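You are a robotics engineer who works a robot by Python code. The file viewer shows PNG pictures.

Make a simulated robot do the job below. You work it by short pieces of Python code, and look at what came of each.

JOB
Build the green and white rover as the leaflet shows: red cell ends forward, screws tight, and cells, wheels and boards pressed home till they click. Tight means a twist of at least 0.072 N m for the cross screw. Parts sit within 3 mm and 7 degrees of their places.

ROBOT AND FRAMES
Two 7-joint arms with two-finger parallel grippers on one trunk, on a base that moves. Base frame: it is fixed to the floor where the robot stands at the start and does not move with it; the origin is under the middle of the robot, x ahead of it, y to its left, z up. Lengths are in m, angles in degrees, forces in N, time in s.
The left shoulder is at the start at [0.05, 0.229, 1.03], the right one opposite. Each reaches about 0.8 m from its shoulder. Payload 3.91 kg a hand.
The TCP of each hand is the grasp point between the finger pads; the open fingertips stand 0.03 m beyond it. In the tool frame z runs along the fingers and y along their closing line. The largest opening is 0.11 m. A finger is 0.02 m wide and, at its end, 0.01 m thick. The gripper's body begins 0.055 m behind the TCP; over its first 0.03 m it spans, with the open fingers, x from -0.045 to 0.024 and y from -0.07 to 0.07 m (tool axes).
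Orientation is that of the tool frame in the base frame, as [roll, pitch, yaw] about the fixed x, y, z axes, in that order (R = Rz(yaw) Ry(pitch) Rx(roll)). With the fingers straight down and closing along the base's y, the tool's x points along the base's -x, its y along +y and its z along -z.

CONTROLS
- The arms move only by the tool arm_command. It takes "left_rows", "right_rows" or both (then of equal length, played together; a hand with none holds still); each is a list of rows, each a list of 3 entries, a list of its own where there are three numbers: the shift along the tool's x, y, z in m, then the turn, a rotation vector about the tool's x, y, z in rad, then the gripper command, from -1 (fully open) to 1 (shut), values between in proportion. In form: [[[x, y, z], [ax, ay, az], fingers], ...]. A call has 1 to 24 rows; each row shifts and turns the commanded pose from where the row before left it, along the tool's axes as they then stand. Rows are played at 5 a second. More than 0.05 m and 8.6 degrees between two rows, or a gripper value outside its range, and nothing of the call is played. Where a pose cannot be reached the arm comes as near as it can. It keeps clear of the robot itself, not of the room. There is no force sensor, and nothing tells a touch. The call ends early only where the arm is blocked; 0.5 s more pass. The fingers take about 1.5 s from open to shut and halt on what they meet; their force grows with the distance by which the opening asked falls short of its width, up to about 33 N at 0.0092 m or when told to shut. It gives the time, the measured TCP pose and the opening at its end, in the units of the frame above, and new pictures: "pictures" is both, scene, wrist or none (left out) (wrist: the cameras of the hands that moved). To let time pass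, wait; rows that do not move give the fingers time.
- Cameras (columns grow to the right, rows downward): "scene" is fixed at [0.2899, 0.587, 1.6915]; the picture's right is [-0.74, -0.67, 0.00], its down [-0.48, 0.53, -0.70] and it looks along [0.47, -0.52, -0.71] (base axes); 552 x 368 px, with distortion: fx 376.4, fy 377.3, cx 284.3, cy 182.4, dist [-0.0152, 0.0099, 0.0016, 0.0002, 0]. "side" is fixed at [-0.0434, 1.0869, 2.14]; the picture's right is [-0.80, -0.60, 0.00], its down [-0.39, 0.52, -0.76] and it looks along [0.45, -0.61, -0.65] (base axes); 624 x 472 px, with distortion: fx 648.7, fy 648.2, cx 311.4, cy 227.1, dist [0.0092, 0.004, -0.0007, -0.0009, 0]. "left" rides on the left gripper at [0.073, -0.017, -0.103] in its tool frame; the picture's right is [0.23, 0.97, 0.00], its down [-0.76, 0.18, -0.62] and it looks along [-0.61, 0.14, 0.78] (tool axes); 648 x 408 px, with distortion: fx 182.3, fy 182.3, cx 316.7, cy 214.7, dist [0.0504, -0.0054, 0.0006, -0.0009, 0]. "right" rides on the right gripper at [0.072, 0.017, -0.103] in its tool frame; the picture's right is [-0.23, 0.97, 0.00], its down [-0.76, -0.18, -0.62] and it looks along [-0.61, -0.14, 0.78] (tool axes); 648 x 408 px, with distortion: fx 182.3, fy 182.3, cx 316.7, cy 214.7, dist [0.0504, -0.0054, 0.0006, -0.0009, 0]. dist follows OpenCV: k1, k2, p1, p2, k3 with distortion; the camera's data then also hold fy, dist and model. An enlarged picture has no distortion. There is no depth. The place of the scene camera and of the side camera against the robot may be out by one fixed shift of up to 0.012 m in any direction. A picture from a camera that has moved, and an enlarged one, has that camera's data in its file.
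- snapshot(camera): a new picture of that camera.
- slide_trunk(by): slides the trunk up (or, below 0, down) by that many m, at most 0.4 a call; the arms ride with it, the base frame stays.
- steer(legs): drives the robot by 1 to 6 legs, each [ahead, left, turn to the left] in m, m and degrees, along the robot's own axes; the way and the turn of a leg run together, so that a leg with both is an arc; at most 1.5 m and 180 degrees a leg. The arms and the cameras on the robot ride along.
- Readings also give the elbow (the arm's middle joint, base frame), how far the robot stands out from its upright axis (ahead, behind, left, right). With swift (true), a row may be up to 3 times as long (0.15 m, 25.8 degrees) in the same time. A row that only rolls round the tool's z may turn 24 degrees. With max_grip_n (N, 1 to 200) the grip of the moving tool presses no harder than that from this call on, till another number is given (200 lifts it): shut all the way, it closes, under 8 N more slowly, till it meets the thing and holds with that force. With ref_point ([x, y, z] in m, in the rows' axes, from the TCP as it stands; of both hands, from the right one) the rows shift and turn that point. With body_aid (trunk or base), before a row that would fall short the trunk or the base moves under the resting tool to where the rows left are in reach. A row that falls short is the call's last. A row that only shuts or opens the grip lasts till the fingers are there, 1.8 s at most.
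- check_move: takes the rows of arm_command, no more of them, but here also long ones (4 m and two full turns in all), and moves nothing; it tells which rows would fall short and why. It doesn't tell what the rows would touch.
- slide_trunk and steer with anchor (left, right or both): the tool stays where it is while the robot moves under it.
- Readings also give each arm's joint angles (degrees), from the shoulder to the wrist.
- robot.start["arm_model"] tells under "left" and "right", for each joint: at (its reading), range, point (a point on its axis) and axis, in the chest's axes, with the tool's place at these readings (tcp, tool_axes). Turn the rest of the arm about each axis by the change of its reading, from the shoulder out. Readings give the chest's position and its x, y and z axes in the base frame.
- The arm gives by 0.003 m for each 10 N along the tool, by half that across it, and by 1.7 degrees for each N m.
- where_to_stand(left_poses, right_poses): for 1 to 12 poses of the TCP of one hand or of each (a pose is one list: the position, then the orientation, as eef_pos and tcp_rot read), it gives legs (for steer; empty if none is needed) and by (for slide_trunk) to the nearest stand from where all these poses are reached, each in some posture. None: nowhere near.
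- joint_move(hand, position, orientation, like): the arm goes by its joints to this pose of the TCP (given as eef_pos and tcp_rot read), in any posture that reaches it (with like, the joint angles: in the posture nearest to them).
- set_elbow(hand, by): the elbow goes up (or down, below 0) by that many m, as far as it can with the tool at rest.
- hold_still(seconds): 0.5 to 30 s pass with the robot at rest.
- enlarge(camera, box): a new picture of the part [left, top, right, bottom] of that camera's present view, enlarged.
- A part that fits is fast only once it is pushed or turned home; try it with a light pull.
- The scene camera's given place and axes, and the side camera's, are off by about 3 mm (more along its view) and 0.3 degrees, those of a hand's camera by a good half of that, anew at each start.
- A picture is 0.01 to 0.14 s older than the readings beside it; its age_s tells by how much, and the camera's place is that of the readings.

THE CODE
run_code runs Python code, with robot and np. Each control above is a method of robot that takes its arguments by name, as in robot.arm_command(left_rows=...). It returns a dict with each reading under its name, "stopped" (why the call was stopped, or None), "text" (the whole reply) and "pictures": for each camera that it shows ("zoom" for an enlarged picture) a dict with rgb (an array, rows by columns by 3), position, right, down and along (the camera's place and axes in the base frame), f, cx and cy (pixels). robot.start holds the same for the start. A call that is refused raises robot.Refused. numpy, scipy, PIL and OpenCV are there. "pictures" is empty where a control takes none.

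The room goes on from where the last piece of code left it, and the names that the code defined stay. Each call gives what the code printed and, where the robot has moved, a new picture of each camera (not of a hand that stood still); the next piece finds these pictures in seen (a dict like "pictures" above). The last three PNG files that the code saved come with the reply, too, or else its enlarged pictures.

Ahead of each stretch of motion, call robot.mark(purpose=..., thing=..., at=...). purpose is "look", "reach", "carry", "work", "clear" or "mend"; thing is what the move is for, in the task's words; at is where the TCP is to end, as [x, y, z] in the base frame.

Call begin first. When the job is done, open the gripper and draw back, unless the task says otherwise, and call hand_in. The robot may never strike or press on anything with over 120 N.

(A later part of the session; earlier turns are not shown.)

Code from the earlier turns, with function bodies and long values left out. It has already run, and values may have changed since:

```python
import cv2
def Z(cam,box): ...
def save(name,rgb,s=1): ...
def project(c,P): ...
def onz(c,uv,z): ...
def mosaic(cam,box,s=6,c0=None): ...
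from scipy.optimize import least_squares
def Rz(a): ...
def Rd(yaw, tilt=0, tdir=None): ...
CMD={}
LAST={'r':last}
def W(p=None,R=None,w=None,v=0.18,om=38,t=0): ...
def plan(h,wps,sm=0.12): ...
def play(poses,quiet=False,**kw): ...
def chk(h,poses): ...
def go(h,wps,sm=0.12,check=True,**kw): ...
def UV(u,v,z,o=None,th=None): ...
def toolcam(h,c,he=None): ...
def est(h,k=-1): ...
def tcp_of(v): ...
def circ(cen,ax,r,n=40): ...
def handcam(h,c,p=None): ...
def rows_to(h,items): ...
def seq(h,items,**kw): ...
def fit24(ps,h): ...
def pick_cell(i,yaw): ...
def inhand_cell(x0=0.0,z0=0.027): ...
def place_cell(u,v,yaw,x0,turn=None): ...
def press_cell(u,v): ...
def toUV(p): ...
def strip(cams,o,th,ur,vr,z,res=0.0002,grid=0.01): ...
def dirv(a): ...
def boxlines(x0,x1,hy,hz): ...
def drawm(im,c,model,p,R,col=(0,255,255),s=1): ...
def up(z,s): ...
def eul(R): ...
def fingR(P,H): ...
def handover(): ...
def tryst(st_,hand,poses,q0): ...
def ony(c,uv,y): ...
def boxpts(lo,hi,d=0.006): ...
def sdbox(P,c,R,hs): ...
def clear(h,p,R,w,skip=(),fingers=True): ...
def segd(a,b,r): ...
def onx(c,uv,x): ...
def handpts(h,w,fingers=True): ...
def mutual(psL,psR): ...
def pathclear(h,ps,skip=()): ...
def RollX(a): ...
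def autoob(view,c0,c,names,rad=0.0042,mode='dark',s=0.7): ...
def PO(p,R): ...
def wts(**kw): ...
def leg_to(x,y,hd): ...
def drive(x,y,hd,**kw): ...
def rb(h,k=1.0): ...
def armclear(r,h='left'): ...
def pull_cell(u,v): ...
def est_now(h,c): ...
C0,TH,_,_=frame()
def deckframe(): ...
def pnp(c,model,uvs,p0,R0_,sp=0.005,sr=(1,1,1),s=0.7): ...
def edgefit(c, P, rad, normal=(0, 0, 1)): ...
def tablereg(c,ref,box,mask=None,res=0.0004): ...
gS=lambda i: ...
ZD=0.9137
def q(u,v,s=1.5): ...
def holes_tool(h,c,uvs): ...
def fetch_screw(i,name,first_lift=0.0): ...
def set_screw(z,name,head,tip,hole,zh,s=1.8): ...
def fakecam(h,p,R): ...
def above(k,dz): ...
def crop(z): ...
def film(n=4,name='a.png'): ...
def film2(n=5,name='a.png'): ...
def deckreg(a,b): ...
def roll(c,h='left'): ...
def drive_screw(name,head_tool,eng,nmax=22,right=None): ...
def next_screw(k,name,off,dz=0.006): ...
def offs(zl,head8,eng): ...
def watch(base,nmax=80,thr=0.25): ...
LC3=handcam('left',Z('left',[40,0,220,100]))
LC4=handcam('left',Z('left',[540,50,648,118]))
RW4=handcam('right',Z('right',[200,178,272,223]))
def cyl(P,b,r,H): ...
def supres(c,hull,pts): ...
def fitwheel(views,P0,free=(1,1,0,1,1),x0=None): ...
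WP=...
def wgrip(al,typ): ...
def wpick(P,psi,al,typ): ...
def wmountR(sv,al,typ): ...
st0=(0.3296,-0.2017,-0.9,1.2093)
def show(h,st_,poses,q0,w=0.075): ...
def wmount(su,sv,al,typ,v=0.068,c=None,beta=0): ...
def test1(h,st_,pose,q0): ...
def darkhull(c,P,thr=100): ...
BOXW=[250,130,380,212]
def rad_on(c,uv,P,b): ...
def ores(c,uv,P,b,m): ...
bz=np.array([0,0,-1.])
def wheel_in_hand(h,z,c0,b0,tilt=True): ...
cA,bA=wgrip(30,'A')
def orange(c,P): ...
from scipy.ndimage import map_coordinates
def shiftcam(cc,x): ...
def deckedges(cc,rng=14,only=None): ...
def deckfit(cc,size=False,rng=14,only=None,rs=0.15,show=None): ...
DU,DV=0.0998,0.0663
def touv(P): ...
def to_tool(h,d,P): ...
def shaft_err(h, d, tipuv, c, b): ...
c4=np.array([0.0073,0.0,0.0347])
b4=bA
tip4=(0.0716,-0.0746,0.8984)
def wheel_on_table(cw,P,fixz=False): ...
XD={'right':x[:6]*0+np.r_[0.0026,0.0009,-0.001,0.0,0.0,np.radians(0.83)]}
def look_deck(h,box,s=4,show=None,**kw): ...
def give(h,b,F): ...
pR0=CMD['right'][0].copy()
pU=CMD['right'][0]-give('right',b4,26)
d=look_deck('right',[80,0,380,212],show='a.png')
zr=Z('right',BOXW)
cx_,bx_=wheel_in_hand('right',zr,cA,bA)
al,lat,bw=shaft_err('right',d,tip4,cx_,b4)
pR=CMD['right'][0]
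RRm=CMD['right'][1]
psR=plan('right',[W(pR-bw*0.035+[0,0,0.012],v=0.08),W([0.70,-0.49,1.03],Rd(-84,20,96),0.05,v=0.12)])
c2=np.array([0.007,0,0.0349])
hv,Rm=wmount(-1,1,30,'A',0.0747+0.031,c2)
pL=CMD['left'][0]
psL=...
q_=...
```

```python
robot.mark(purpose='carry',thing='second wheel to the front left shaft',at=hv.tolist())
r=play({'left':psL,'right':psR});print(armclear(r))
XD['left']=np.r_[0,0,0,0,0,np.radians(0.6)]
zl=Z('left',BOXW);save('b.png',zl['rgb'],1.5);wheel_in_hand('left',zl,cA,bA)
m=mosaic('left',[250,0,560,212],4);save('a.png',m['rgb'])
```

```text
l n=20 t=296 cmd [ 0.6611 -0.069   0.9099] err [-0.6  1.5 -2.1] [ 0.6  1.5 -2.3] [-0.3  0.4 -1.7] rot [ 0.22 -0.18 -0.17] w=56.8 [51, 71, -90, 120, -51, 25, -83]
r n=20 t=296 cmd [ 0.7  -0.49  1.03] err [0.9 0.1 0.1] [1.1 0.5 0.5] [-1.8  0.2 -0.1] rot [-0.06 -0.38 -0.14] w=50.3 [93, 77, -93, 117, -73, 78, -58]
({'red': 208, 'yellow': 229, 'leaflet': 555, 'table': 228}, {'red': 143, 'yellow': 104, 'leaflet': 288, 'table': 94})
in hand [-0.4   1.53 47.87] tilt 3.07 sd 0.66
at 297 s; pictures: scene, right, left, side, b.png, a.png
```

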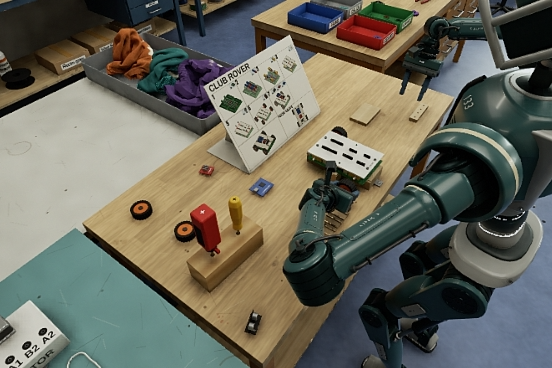

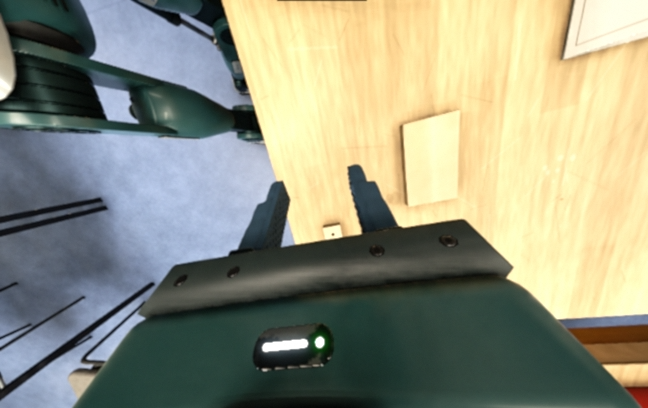

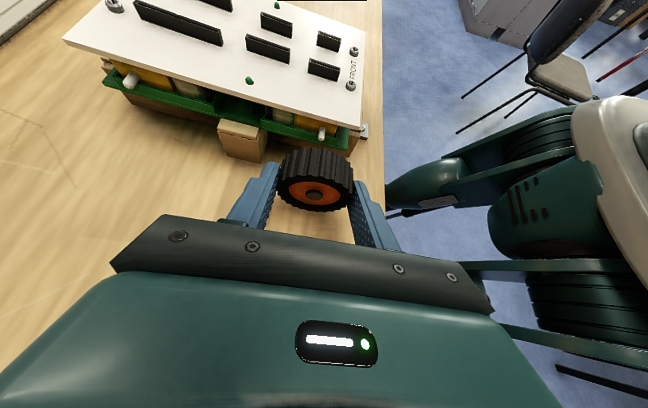

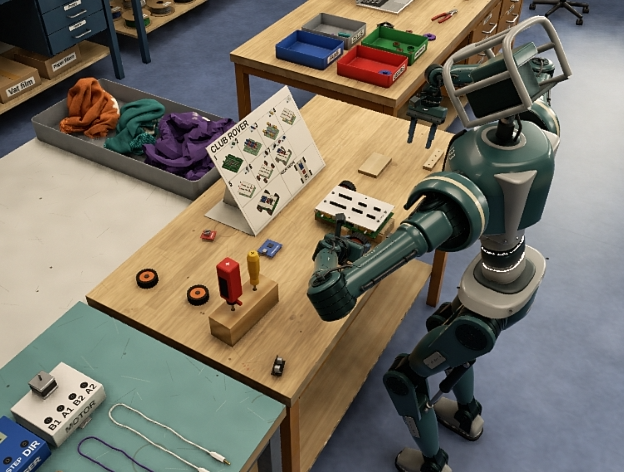

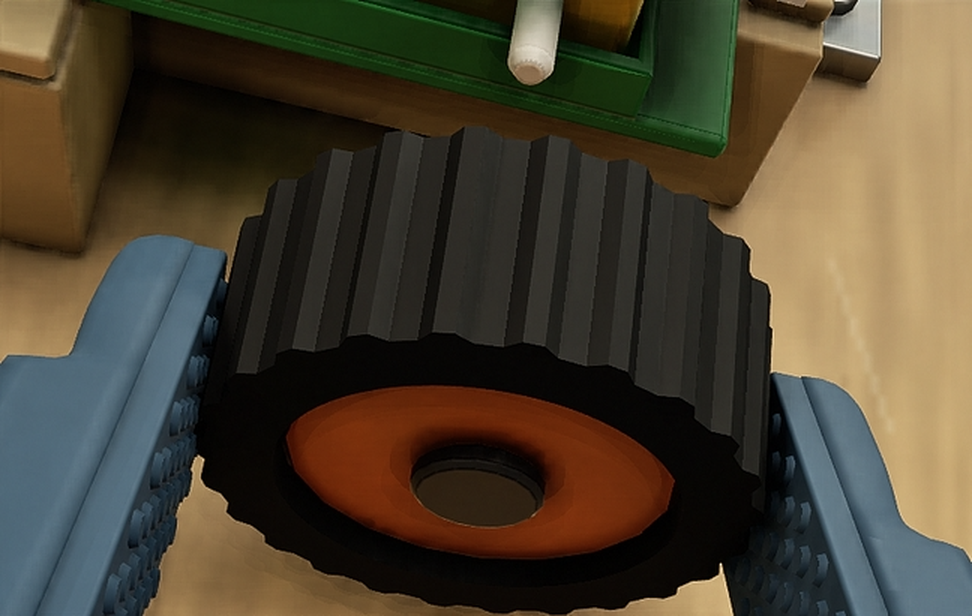

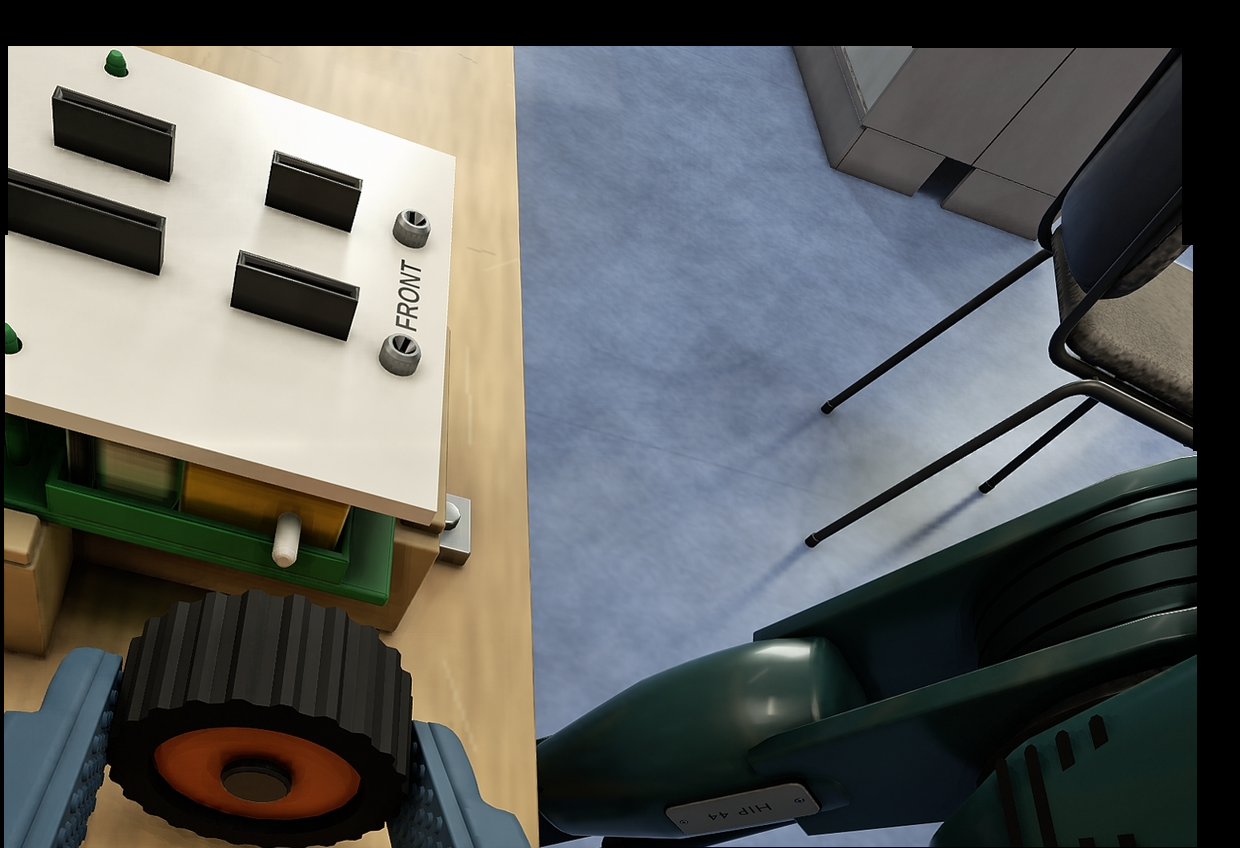

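```python
def orange(c,P):
    f=c['rgb'].astype(np.float32);g=cv2.GaussianBlur(f,(0,0),0.8);red=g[...,0]-g[...,1]
    m=((g[...,0]>1.55*g[...,1])&(g[...,0]>2.3*g[...,2])&(red>22)).astype(np.uint8)
    m=cv2.morphologyEx(m,cv2.MORPH_OPEN,np.ones((5,5),np.uint8))
    cs_,_=cv2.findContours(m,cv2.RETR_EXTERNAL,cv2.CHAIN_APPROX_NONE);uv=tuple(project(c,P)[0].astype(float))
    k=max([k for k in cs_ if len(k)>100],key=lambda k:cv2.pointPolygonTest(cv2.convexHull(k),uv,True));hu=cv2.convexHull(k);k=k[:,0].astype(float)
    hh,ww=m.shape;out=[];N=len(k)
    for i in range(0,N,max(1,N//120)):
        x=k[i]
        if cv2.pointPolygonTest(hu,tuple(x),True)>2.5 or x.min()<8 or x[0]>ww-9 or x[1]>hh-9: continue
        t=k[(i+6)%N]-k[i-6];n=np.array([t[1],-t[0]])/np.linalg.norm(t)
        if n@(x-k.mean(0))<0:n=-n
        ss=np.arange(-7,4,0.2);pr=map_coordinates(g[...,0],(x+np.outer(ss,n)).T[::-1],order=3);out.append(x+n*ss[np.gradient(pr).argmin()])
    return np.array(out)
data=[]
for c,P in[(RW4,WP['W4']),(LC4,WP['W4']),(LC3,WP['W2'])]:
    x,sd=fitwheel([c],P,(1,1,1,0,0),np.r_[P,0.0288,0.0218]);data.append((c,orange(c,x[:3]+[0,0,0.02]),x[:3]))
for dd in [data[:1],data[1:2],data[2:],data]:
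    s=least_squares(lambda m:np.r_[np.concatenate([ores(c,uv,P,bz,m) for c,uv,P in dd]),(m[1]-0.0218)*1e4],[0.0205,0.0218,0.0205,0.019],x_scale=1e-3,loss='soft_l1',f_scale=0.2);OM=s.x;print(OM*1e3,np.std(s.fun))
c2,b2=wheel_in_hand('left',zl,cA,bA)
def drawwheel(h,z,c,b,name='b.png'):
    tc=toolcam(h,z);im=up(z,1.5)
    for rr_,hh in[(0.0288,0),(0.0288,0.0218),(OM[0],OM[1]),(OM[2],OM[3])]:
        cv2.polylines(im,[np.round((project(tc,circ(c-b*hh,b,rr_))*1.5+0.25)*16).astype(np.int32)],True,(0,255,0),1,cv2.LINE_AA,4)
    save(name,im,1.2)
drawwheel('left',zl,c2,b2)
m=mosaic('left',[50,0,390,212],4);d,x=deckfit(handcam('left',m),rs=0.5,rng=18,show='a.png');XD['left']=x[:6]
dz_=shiftcam(handcam('left',zl),x[:6])
for z_ in(0.8975,0.8985,0.8995): print((touv(onz(dz_,q(530,71,1.5),z_))*1e3).round(1))
```

```text
[20.7342 21.846  20.1056 19.1387] 0.10168479098007753
[20.7405 21.8023 19.9428 18.9371] 0.20841794050569537
[20.947  21.8    19.8566 19.2876] 0.0818502036641885
[20.9409 21.9644 19.8766 19.2309] 0.19589219152521709
in hand [ 7.12  0.01 34.66] tilt 0.2 sd 0.08
deckfit n [12 25  1 13] shift [-2.36  0.56 -1.62] rot [-0.26  0.1   0.89] size [0. 0.] sd 3.64
[-71.6  74.  897.5]
[-71.5  75.  898.5]
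[-71.4  76.  899.5]
at 297 s; pictures: b.png, a.png
```

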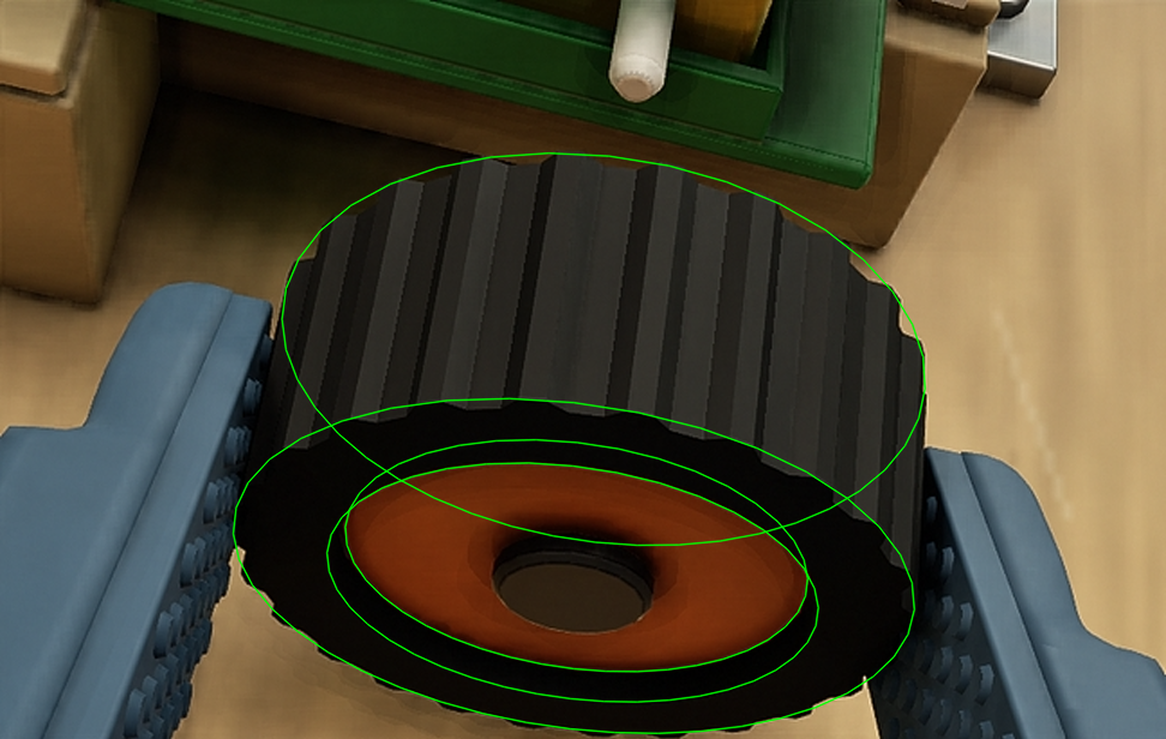

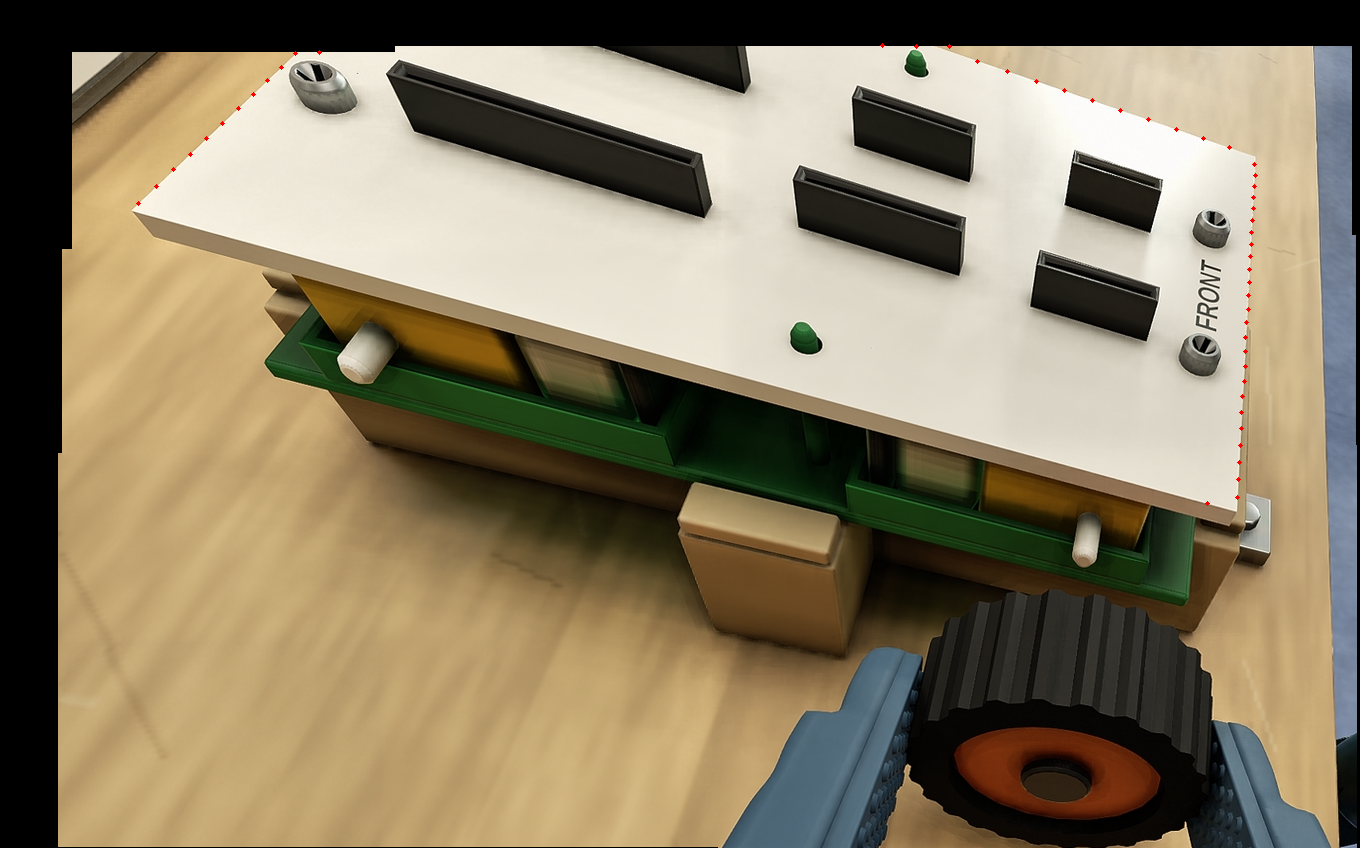

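```python
def deckedges(cc,rng=14,only=None):
    f=cc['rgb'].astype(np.float32);g=cv2.GaussianBlur(f[...,2],(0,0),0.8);obs=[];hh,ww=g.shape
    bad=cv2.dilate(cv2.erode((f.max(2)==0).astype(np.uint8),np.ones((7,7),np.uint8)),np.ones((15,15),np.uint8))
    cu,cv_=(Rz(-TH)@(cc['position']-UV(0,0,ZD)))[:2]
    for k,(ax,s) in enumerate([('u',1),('u',-1),('v',1),('v',-1)]):
        if only is not None and k not in only: continue
        near=(cu*s>DU+0.01) if ax=='u' else (cv_*s>DV+0.01)
        for t in np.linspace(-0.94,0.94,25):
          uvv=(s*DU,t*DV) if ax=='u' else (t*DU,s*DV)
          sep=np.linalg.norm(np.diff(project(cc,[UV(*uvv,ZD),UV(*uvv,ZD-0.004)]),axis=0))
          for zz_ in([ZD,ZD-0.004] if near else [ZD]):
            P=UV(*uvv,zz_);T=dirv(TH+90) if ax=='u' else dirv(TH)
            if (P-cc['position'])@cc['along']<0.01: continue
            a,b=project(cc,[P,P+T*0.002]);tn=(b-a)/np.linalg.norm(b-a);n=np.array([-tn[1],tn[0]])
            if n@(project(cc,UV(uvv[0]*0.9,uvv[1]*0.9,zz_))[0]-a)>0:n=-n
            rg=min(rng,max(3,sep*0.45)) if near else rng
            ss=np.arange(-rg-2,rg+2.01,0.25);pp=a+np.outer(ss,n)
            if pp.min()<3 or pp[:,0].max()>ww-4 or pp[:,1].max()>hh-4 or bad[pp[:,1].astype(int),pp[:,0].astype(int)].any(): continue
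            pr=np.mean([map_coordinates(g,(pp+j*tn).T[::-1],order=1) for j in(-2,0,2)],0);dv=-np.gradient(pr)
            i=dv.argmax();lo,hi=pr[min(i+10,len(ss)-1)],pr[max(i-10,0)]
            if 5<i<len(ss)-6 and hi-lo>22 and hi>(50 if zz_<ZD else 110): obs.append((k,ax,s,t,zz_,pp[i],n))
    return obs
def deckfit2(c0,show=None,rs=0.5):
    d,x=deckfit(c0,rs=rs,rng=16);d,x2=deckfit(d,rs=rs,rng=3,show=show);return d,(x+x2)[:6]
d,x=deckfit2(shiftcam(handcam('left',m),XD['left']),'a.png');XD['left']=XD['left']+x
dz_=shiftcam(handcam('left',zl),XD['left'])
for z_ in(0.8975,0.8985,0.8995): print((touv(onz(dz_,q(530,71,1.5),z_))*1e3).round(1),(touv(onz(d,(352,370),z_))*1e3).round(1))
```

```text
deckfit n [ 9 25 46  9] shift [ 0.3  -1.09  0.62] rot [ 0.2   0.04 -0.04] size [0. 0.] sd 2.06
deckfit n [ 9 25 47 10] shift [-0.05 -0.01 -0.01] rot [-0.   -0.01  0.01] size [0. 0.] sd 0.24
[-71.6  73.2 897.5] [ 73.4  72.4 897.5]
[-71.5  74.1 898.5] [ 72.3  73.4 898.5]
[-71.4  75.1 899.5] [ 71.3  74.4 899.5]
at 297 s; pictures: a.png
```

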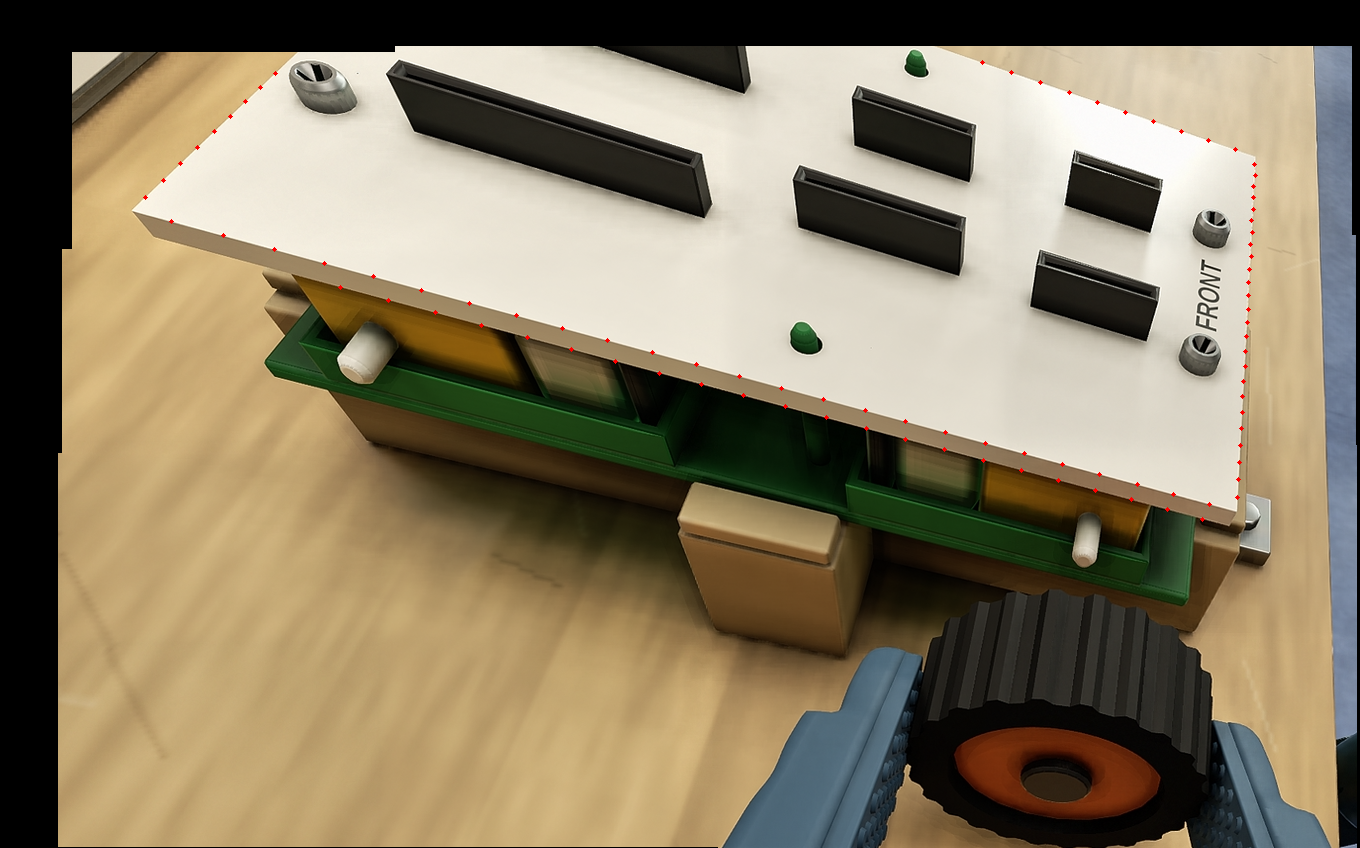

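```python
def look_deck(h,box,s=4,show=None):
    m=mosaic(h,box,s);d,x=deckfit2(shiftcam(handcam(h,m),XD[h]),show);return d
def approach(h,d,tip,c,b,box,name):
    al,lat,bw=shaft_err(h,d,tip,c,b);p=CMD[h][0]+lat+bw*(al-0.002)
    robot.mark(purpose='carry',thing=name+' to its shaft',at=p.tolist())
    go(h,[W(p-bw*0.012,v=0.03),W(p,v=0.015)],sm=0.08,check=False)
    d=look_deck(h,box);al,lat,bw=shaft_err(h,d,tip,c,b);p=CMD[h][0]+lat
    assert np.linalg.norm(lat)<0.003 and al>0
    dep=abs(tip[1])-0.0682
    robot.mark(purpose='work',thing='press the '+name+' onto its shaft',at=(p+bw*(al+dep)).tolist())
    go(h,[W(p+bw*0.0005,t=0.3),W(p+bw*(al+dep),v=0.008)],sm=0.06,check=False)
    d=look_deck(h,box,show='a.png');al,lat,bw=shaft_err(h,d,tip,c,b);print('lag',(est(h)[0]-CMD[h][0])@bw*1e3);return al,lat,bw
tip2=(-0.0715,0.0742,0.8986);BXL=[20,0,390,212]
al,lat,bw=approach('left',d,tip2,c2,bA,BXL,'second wheel')
```

```text
gap 32.2 lateral u,v,z [0.84 0.   2.97]
l n=9 t=299 cmd [ 0.6652 -0.0989  0.9129] err [-0.9  1.1 -1.6] [-1.1  0.6 -2.4] [-1.4  0.7 -3.3] rot [ 0.22 -0.18 -0.17] w=56.8 [59, 66, -98, 121, -57, 20, -74]
deckfit n [16 25 40 16] shift [ 0.26 -0.51 -0.52] rot [ 0.05 -0.   -0.01] size [0. 0.] sd 0.67
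deckfit n [16 25 38 17] shift [-0.02 -0.04  0.03] rot [0.01 0.   0.01] size [0. 0.] sd 0.19
gap 1.3 lateral u,v,z [1.26 0.   0.88]
l n=7 t=300 cmd [ 0.6672 -0.1061  0.9137] err [-1.6  2.2 -3.1] [-1.5  0.5 -0.4] [-0.8  0.8 -3.2] rot [ 0.2  -0.03 -0.03] w=56.8 [60, 65, -99, 121, -59, 19, -72]
deckfit n [17 25 34 18] shift [-0.04  0.38 -0.22] rot [-0.06 -0.13  0.05] size [0. 0.] sd 0.18
deckfit n [18 25 34 19] shift [0.04 0.01 0.  ] rot [-0.    0.01 -0.  ] size [0. 0.] sd 0.19
gap -4.9 lateral u,v,z [ 0.1  -0.   -0.51]
lag -1.2821046430474679
at 300 s; pictures: scene, left, side, a.png
```

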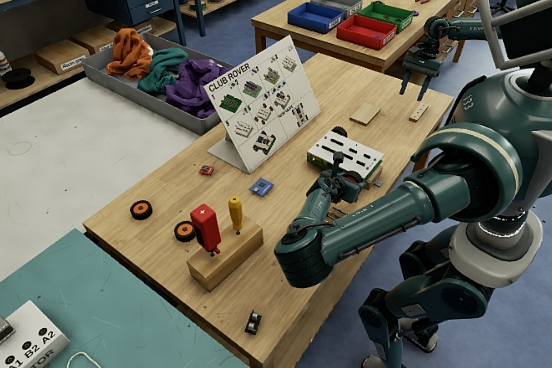

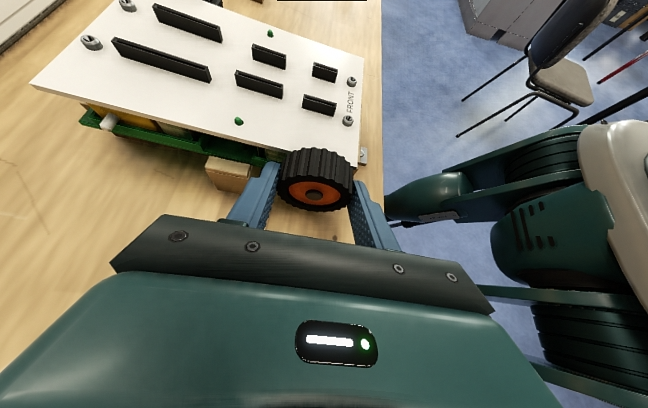

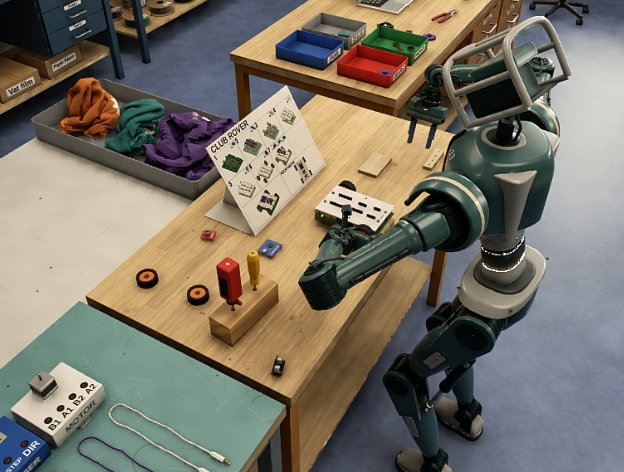

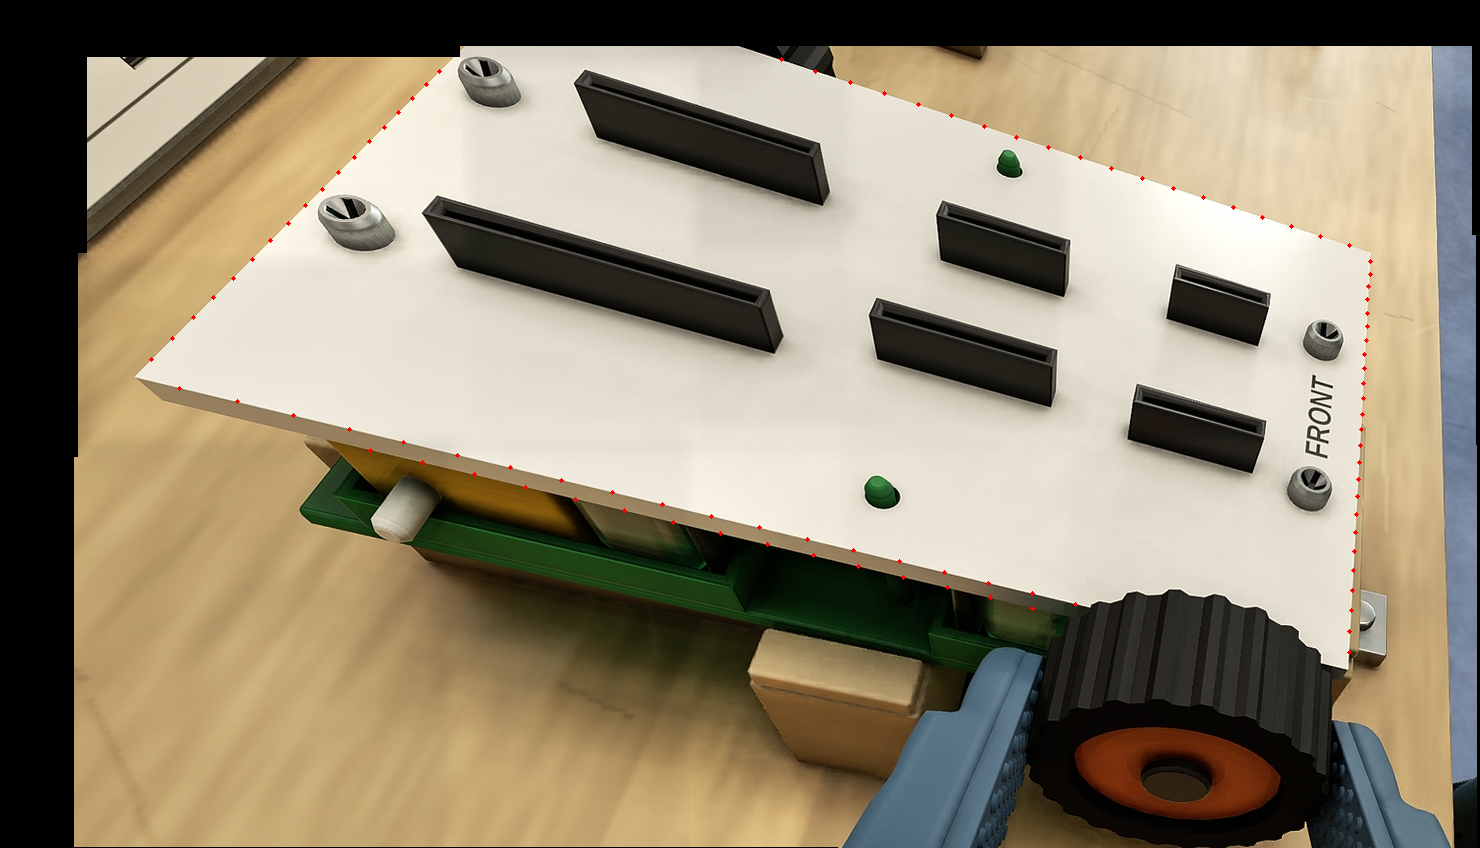

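```python
def press_pull(h,bw,b,c,tip,box,extra=0.0025,F=26):
    p0=CMD[h][0].copy();R=CMD[h][1]
    go(h,[W(p0+bw*extra,t=0.3),W(p0+bw*extra+give(h,b,F),t=1.0),W(t=0.3)],sm=0.06,check=False)
    lag=(est(h)[0]-CMD[h][0])@bw;m1=mosaic(h,box,4);c1=handcam(h,m1);print('press lag %.1f'%(lag*1e3))
    pU=p0+bw*extra
    go(h,[W(pU,t=0.5)],sm=0.05,check=False)
    play({h:[(pU,R,0.0)]*3+plan(h,[W(pU-bw*0.008,v=0.012)],sm=0.05)},max_grip_n=3)
    print('pull lag %.1f'%((est(h)[0]-CMD[h][0])@bw*1e3));m2=mosaic(h,box,4);c2_=handcam(h,m2);z=Z(h,BOXW);cx_,_=wheel_in_hand(h,z,c,b)
    for cc_,cw_ in((c1,c),(c2_,cx_)):
        d,x=deckfit(shiftcam(cc_,XD[h]),rs=1,rng=22);d,x=deckfit2(d,'a.png');al,lat,_=shaft_err(h,d,tip,cw_,b);print('inner face at |v|=%.1f'%((abs(tip[1])+al)*1e3))
press_pull('left',bw,bA,c2,tip2,BXL,0.0028)
```

```text
l n=9 t=302 cmd [ 0.6683 -0.1156  0.9121] err [-2.1  6.7 -2.3] [-4.1  6.9 -3. ] [-2.6  6.9 -3. ] rot [ 0.41 -0.11  0.04] w=56.8 [61, 64, -100, 121, -60, 18, -69]
press lag -7.1
l n=4 t=303 cmd [ 0.6675 -0.1088  0.9137] err [-0.8  0.4 -3.5] [-1.4  0.9 -3.6] [-0.6 -1.2 -3.1] rot [ 0.5   0.05 -0.22] w=56.8 [61, 64, -99, 121, -60, 19, -70]
l n=8 t=305 cmd [ 0.6667 -0.1009  0.9137] err [-0.7 -1.4 -2.8] [ 0.1 -1.  -2.4] [-0.9 -0.4 -2.2] rot [ 0.03 -0.3  -0.6 ] w=57.7 [59, 65, -97, 120, -57, 20, -74]
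pull lag 0.9
in hand [ 7.88 -0.01 37.12] tilt 0.82 sd 0.14
deckfit n [14 25 32 17] shift [3.28 1.43 1.54] rot [ 0.07  0.02 -1.18] size [0. 0.] sd 5.03
deckfit n [18 25 34 18] shift [-0.09 -0.01 -0.21] rot [-0.03 -0.08 -0.05] size [0. 0.] sd 2.81
deckfit n [18 25 35 19] shift [-0.02 -0.01 -0.01] rot [ 0.   -0.01 -0.  ] size [0. 0.] sd 0.2
gap -7.5 lateral u,v,z [-0.4 -0.   0.3]
inner face at |v|=66.7
deckfit n [17 25 35 17] shift [ 1.25  1.82 -0.39] rot [-0.43  0.17 -0.14] size [0. 0.] sd 5.09
deckfit n [17 25 25 18] shift [-0.1   1.21 -0.72] rot [-0.26 -0.07 -0.05] size [0. 0.] sd 4.4
deckfit n [18 25 19 19] shift [0.03 0.05 0.03] rot [-0.01  0.02  0.01] size [0. 0.] sd 1.28
gap -3.2 lateral u,v,z [-0.89 -0.    0.02]
inner face at |v|=71.0
at 305 s; pictures: scene, side, a.png
```

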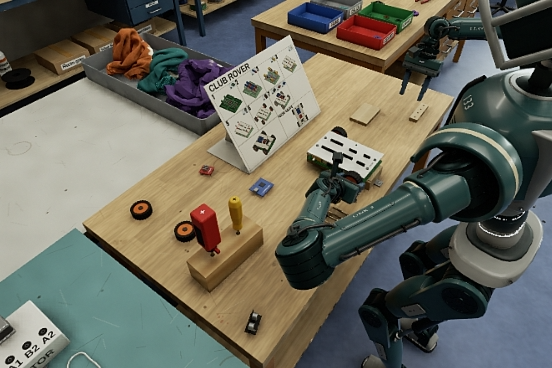

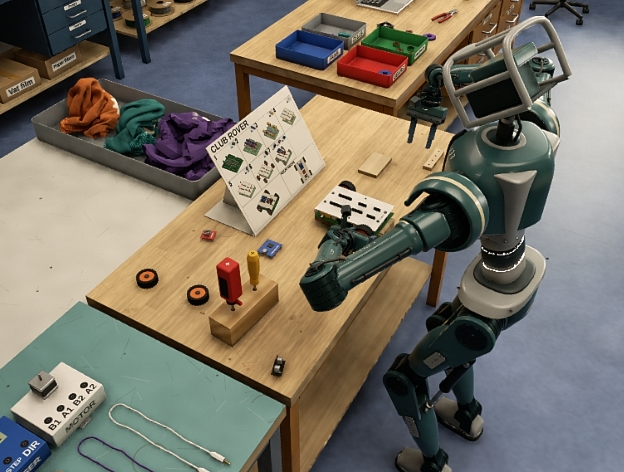

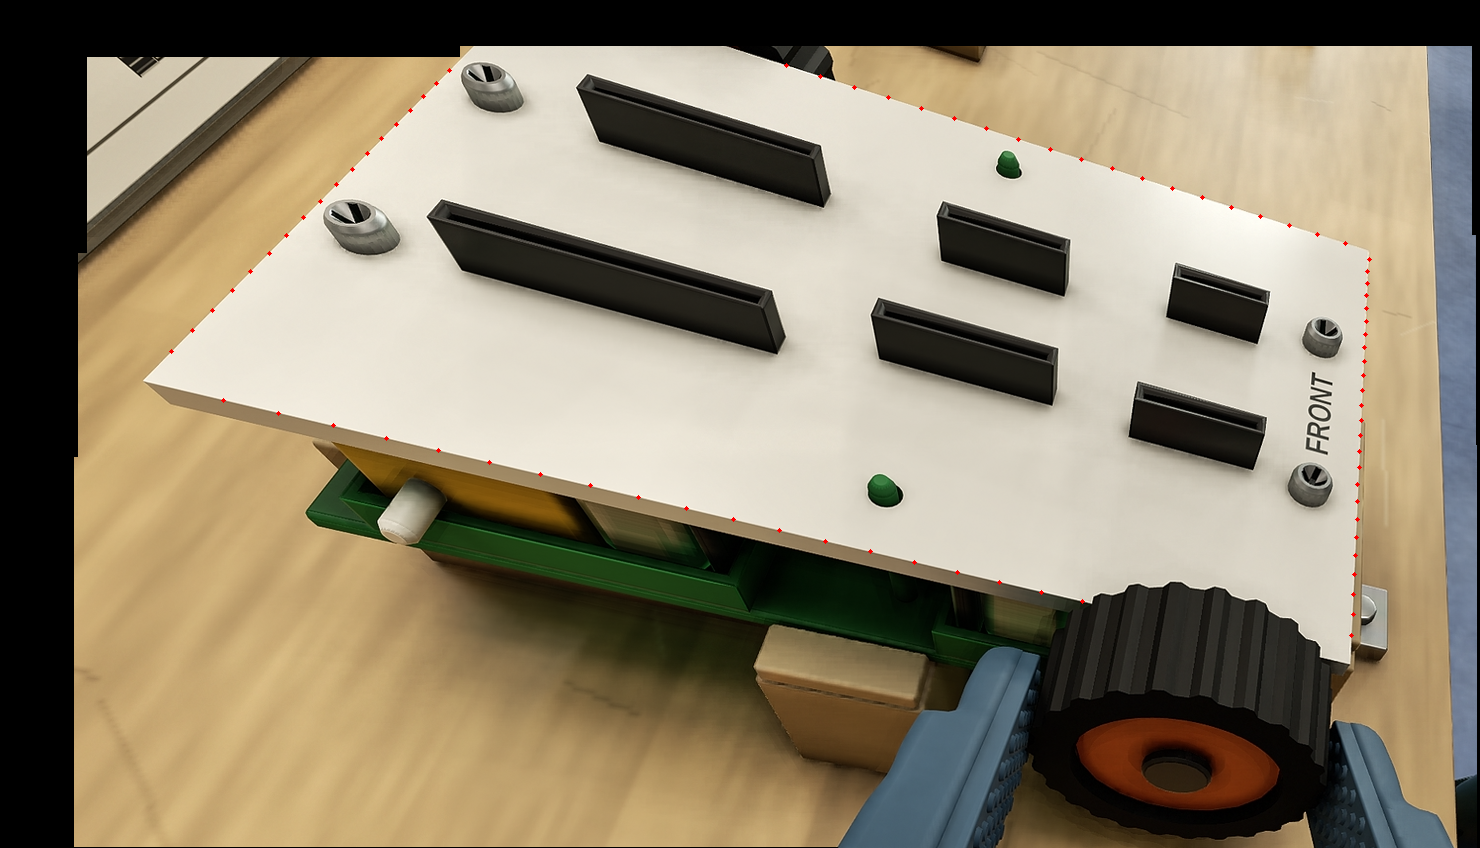

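```python
def deckfit2(c0,show=None,rs=0.5):
    best=None
    for dv in(0,-0.003,0.003):
      for yaw in(0,-1.0):
        import io,contextlib
        with contextlib.redirect_stdout(io.StringIO()):
            piv=UV(0,0,ZD);Rr=Rz(yaw);x0=np.r_[Rr@(c0['position']-piv)+piv-c0['position']+dirv(TH+90)*dv,0,0,np.radians(yaw)]
            try:
                d,x=deckfit(shiftcam(c0,x0),rs=1,rng=16);d,x2=deckfit(d,rs=rs,rng=4);n=len(deckedges(d,1.5))
            except Exception: continue
        if best is None or n>best[0]: best=(n,d,(x+x2)[:6]+x0)
    d,x3=deckfit(best[1],rs=rs,rng=2,show=show);return d,best[2]+x3[:6]
d=look_deck('left',BXL,show='a.png');z=Z('left',BOXW);cx_,_=wheel_in_hand('left',z,c2,bA);al,lat,_=shaft_err('left',d,tip2,cx_,bA);print(tip2[1]+al)
```

```text
deckfit n [18 25 34 19] shift [-0.02 -0.05  0.01] rot [ 0.01 -0.01 -0.  ] size [0. 0.] sd 0.2
in hand [ 7.86 -0.01 37.16] tilt 0.82 sd 0.15
gap -6.4 lateral u,v,z [-0.37 -0.    0.14]
0.06778587726509215
at 305 s; pictures: a.png
```

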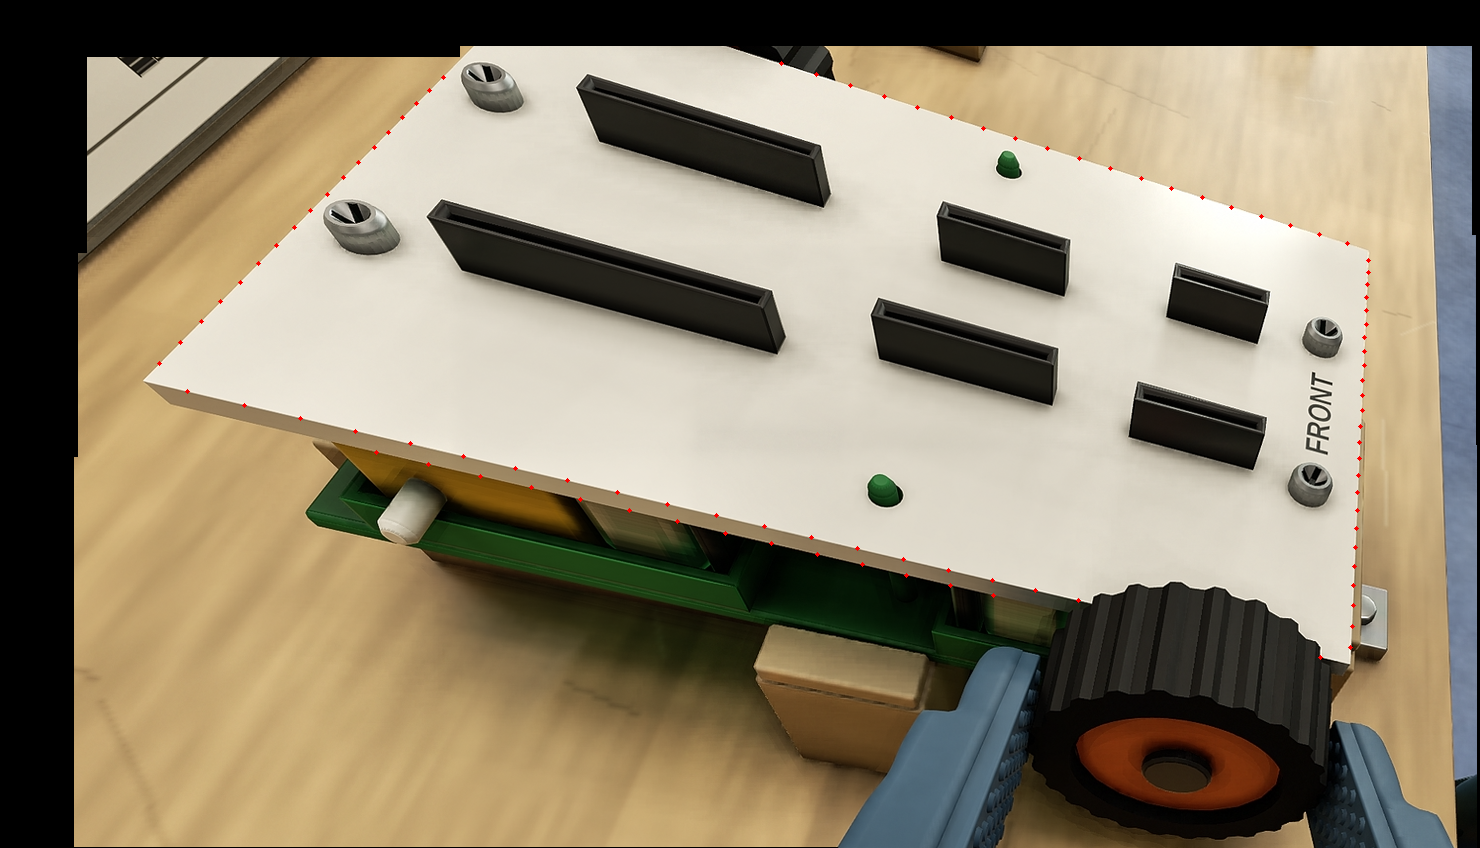

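```python
def mq(h,st_,pose,seeds):
    best=None
    for s_ in seeds:
        o=test1(h,st_,pose,s_)
        if o[0] and (best is None or o[2]>best[2]): best=o
    return best and best[1:]
seeds=[[60,80,-90,80,-110,60,-60],[90,60,-100,100,-80,90,60],[60,100,-100,110,-30,30,-120],[50,90,-90,70,-140,50,120],[100,120,-90,100,-90,100,-100]]
T={'W1 A90':wpick(WP['W1'],90,30,'A'),'W1 A105':wpick(WP['W1'],105,30,'A'),'mRP hov':wmount(1,1,30,'A',0.105),'mRP':wmount(1,1,30,'A',0.062),
   'mRP45 hov':wmount(1,1,45,'A',0.105),'mRP45':wmount(1,1,45,'A',0.062),
   'W3 B60':wpick(WP['W3'],60,55,'B'),'mFM hov':wmount(-1,-1,55,'B',0.1),'mFM':wmount(-1,-1,55,'B',0.06),
   'ctl':(np.array([0.875,0.04,0.885]),Rd(90)),'ctl put':(UV(0.046,0,0.95),Rd(TH)),'red':(np.array([1.06,0.11,0.885]),Rd(120)),'red put':(UV(-0.016,0,0.95),Rd(TH)),
   'son0':(np.array([0.59,0.365,0.885]),Rd(0)),'son180':(np.array([0.59,0.365,0.885]),Rd(180)),'son put0':(UV(-0.063,0,0.95),Rd(TH)),'son put180':(UV(-0.063,0,0.95),Rd(TH+180))}
for st_ in[(0.312,-0.1,-50,1.2093),(0.312,-0.13,-42,1.2093)]:
    print(st_)
    for k,v in T.items(): print('  ',k,mq('left',st_,v,seeds))
```

```text
(0.312, -0.1, -50, 1.2093)
   W1 A90 ([8, 110, -75, 88, -91, 45, -47], 56)
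   W1 A105 ([8, 107, -72, 81, -81, 54, -44], 69)
   mRP hov ([10, 108, -79, 118, -121, -38, 4], 39)
   mRP ([20, 104, -80, 119, -121, -27, 5], 60)
   mRP45 hov ([10, 113, -71, 124, -125, -17, 13], 77)
   mRP45 ([9, 108, -62, 124, -121, -8, 12], 100)
   W3 B60 ([40, 91, -94, 62, -134, 51, 124], 42)
   mFM hov ([87, 17, -112, 75, -73, 100, 23], 167)
   mFM ([87, 24, -112, 87, -75, 98, 28], 167)
   ctl ([7, 109, -53, 110, -84, 42, -33], 117)
   ctl put ([83, 71, -95, 118, -98, 81, -76], 133)
   red ([54, 83, -78, 52, -78, 69, -44], 18)
   red put ([83, 67, -97, 127, -100, 81, -62], 145)
   son0 ([-12, 104, -129, 109, -92, -49, -140], 59)
   son180 ([8, 110, -142, 109, -99, -41, 41], 72)
   son put0 ([83, 62, -99, 133, -102, 82, -52], 164)
   son put180 ([-54, 136, 31, 133, 89, -50, -48], 236)
(0.312, -0.13, -42, 1.2093)
   W1 A90 ([15, 103, -66, 84, -100, 57, -52], 38)
   W1 A105 ([16, 98, -62, 76, -94, 67, -47], 45)
   mRP hov ([27, 103, -84, 114, -145, -29, 25], 25)
   mRP ([36, 98, -86, 116, -149, -21, 30], 42)
   mRP45 hov ([-15, 114, -45, 120, -127, -20, 17], 80)
   mRP45 ([-23, 112, -31, 121, -122, -13, 16], 107)
   W3 B60 ([52, 82, -98, 56, -137, 52, 116], 21)
   mFM hov ([87, 10, -113, 74, -74, 100, 20], 167)
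   mFM ([88, 17, -113, 85, -75, 98, 25], 167)
   ctl ([18, 98, -50, 106, -92, 57, -35], 84)
   ctl put ([84, 63, -97, 115, -97, 81, -79], 130)
   red ([63, 71, -80, 43, -84, 73, -48], 18)
   red put ([85, 60, -98, 125, -100, 81, -66], 139)
   son0 ([41, 135, -135, 108, -18, 16, 119], 98)
   son180 ([47, 139, -134, 108, -40, 19, -42], 98)
   son put0 ([85, 56, -100, 131, -101, 81, -56], 156)
   son put180 ([-57, 140, 36, 131, 90, -51, -52], 236)
at 305 s; pictures: none, as the robot has not moved
```

```python
r=LAST['r'];print({k:v for k,v in r.items() if k not in('pictures','text')})
print(robot.start['text'][:1500])
w=robot.where_to_stand(left_poses=[list(T[k][0])+list(eul(T[k][1])) for k in('W1 A105','W3 B60','mFM hov','mRP hov')]);print(w['text'])
```

```text
{'stopped': None, 't': 305.0, 'left_eef_pos': [0.666, -0.1023, 0.9109], 'left_tcp_rot': [-179.4, -60.0, -84.9], 'left_width': 0.0577, 'left_joint angles': [58.7, 65.2, -97.0, 120.4, -57.2, 20.1, -73.8], 'left_elbow': [0.5071, 0.297, 1.1306], 'right_eef_pos': [0.7007, -0.4908, 1.0291], 'right_tcp_rot': [179.6, -20.0, 96.0], 'right_width': 0.0503, 'right_joint angles': [94.8, 76.8, -95.6, 117.2, -72.8, 77.6, -58.3], 'right_elbow': [0.4624, -0.7322, 1.2146], "left joints allow a turn about the tool's z of": [110.0, -330.0], 'trunk travel left (down, up)': [-0.429, 0.074], 'robot x, y, heading': [0.326, -0.2031, -0.9], 'stands out': [0.437, 0.295, 0.565, 0.59], 'chest position': [0.3293, -0.2026, 1.2098], 'chest axes': [[0.9999, -0.0117, -0.0001], [0.0117, 0.9999, 0.0004], [0.0001, -0.0004, 1.0]]}
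t: 0.0
left_eef_pos: [0.4126, 0.0654, 1.1309]
left_tcp_rot: [180.0, 0.0, 180.0]
left_width: 0.1099
left_joint angles: [120.3, 19.2, -77.4, 80.5, -62.9, 115.2, -109.3]
left_elbow: [0.3075, 0.3124, 1.1842]
right_eef_pos: [0.3941, -0.2634, 1.2119]
right_tcp_rot: [-180.0, 0.1, 180.0]
right_width: 0.11
right_joint angles: [-18.8, 146.7, 47.4, 75.3, -39.1, 111.1, -150.7]
right_elbow: [0.1515, -0.3843, 1.2756]
trunk travel left (down, up): [-0.25, 0.253]
robot x, y, heading: [-0.002, -0.0019, -0.2]
stands out: [0.456, 0.295, 0.38, 0.461]
chest position: [-0.0002, 0.0, 1.0304]
chest axes: [[1.0, 0.0, 0.0], [0.0, 1.0, 0.0], [0.0, 0.0, 1.0]]
legs: [[-0.075, 0.15, 0.0], [0.0, 0.0, -60.0]]
by: -0.2
at 305 s; pictures: scene, side
```

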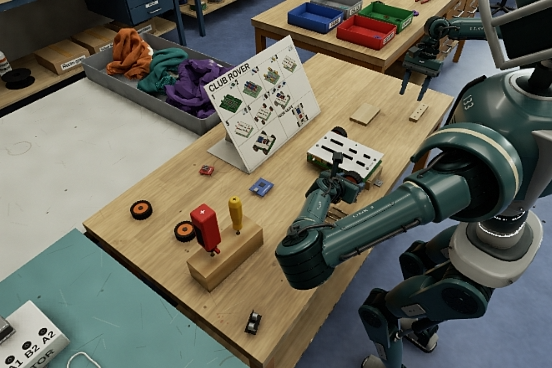

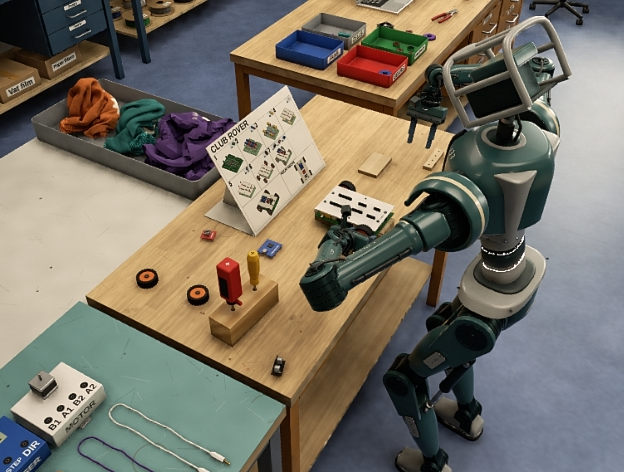

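```python
pL,RLm=CMD['left']
robot.mark(purpose='clear',thing='second wheel',at=(pL-bw*0.04).tolist())
play({'left':[(pL+bw*0.001,RLm,0.076)]*2},max_grip_n=200,quiet=True)
ps=plan('left',[W(pL-bw*0.033+[0,0,0.012],v=0.08),W([0.80,0.06,1.05],Rd(98,5,-84),0.085,v=0.16,om=40)])
print(chk('left',ps)[:100],pathclear('left',ps))
robot.mark(purpose='reach',thing='third wheel',at=[0.915,0.294,0.913])
r=play({'left':ps});print(armclear(r),r['left_elbow'])
r=drive(0.302,-0.09,-52,anchor='left');print(armclear(r),r['left_joint angles'],r['left_tcp_rot'])
```

```text
every row is in reach {'leaflet': 168, 'red': 130, 'yellow': 67, 'block': 96, 'table': 42, 'rover': 12}
l n=12 t=308 cmd [0.8  0.06 1.05] err [-0.2 -1.  -1.6] [-0.4 -1.  -1.1] [-0.8  0.7 -1.7] rot [-0.28 -0.21 -0.19] w=84.7 [98, 57, -96, 101, -82, 86, -38]
({'red': 173, 'yellow': 199, 'leaflet': 512, 'table': 317}, {'red': 146, 'yellow': 144, 'leaflet': 266, 'table': 326}) [0.5699, 0.273, 1.2346]
None [0.3003, -0.0928, -51.5] [0.3022, -0.0896, 1.2107] [0.7979, 0.0617, 1.0484] [0.3143, -0.5589, 1.0303] [0.6137, 0.307, 1.1725]
({'red': 101, 'yellow': 133, 'leaflet': 459, 'table': 263}, {'red': 88, 'yellow': 103, 'leaflet': 269, 'table': 263}) [103.0, 127.5, -90.2, 130.9, -87.1, 98.2, -26.7] [-179.9, -5.2, -82.2]
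at 316 s; pictures: scene, right, left, side
```

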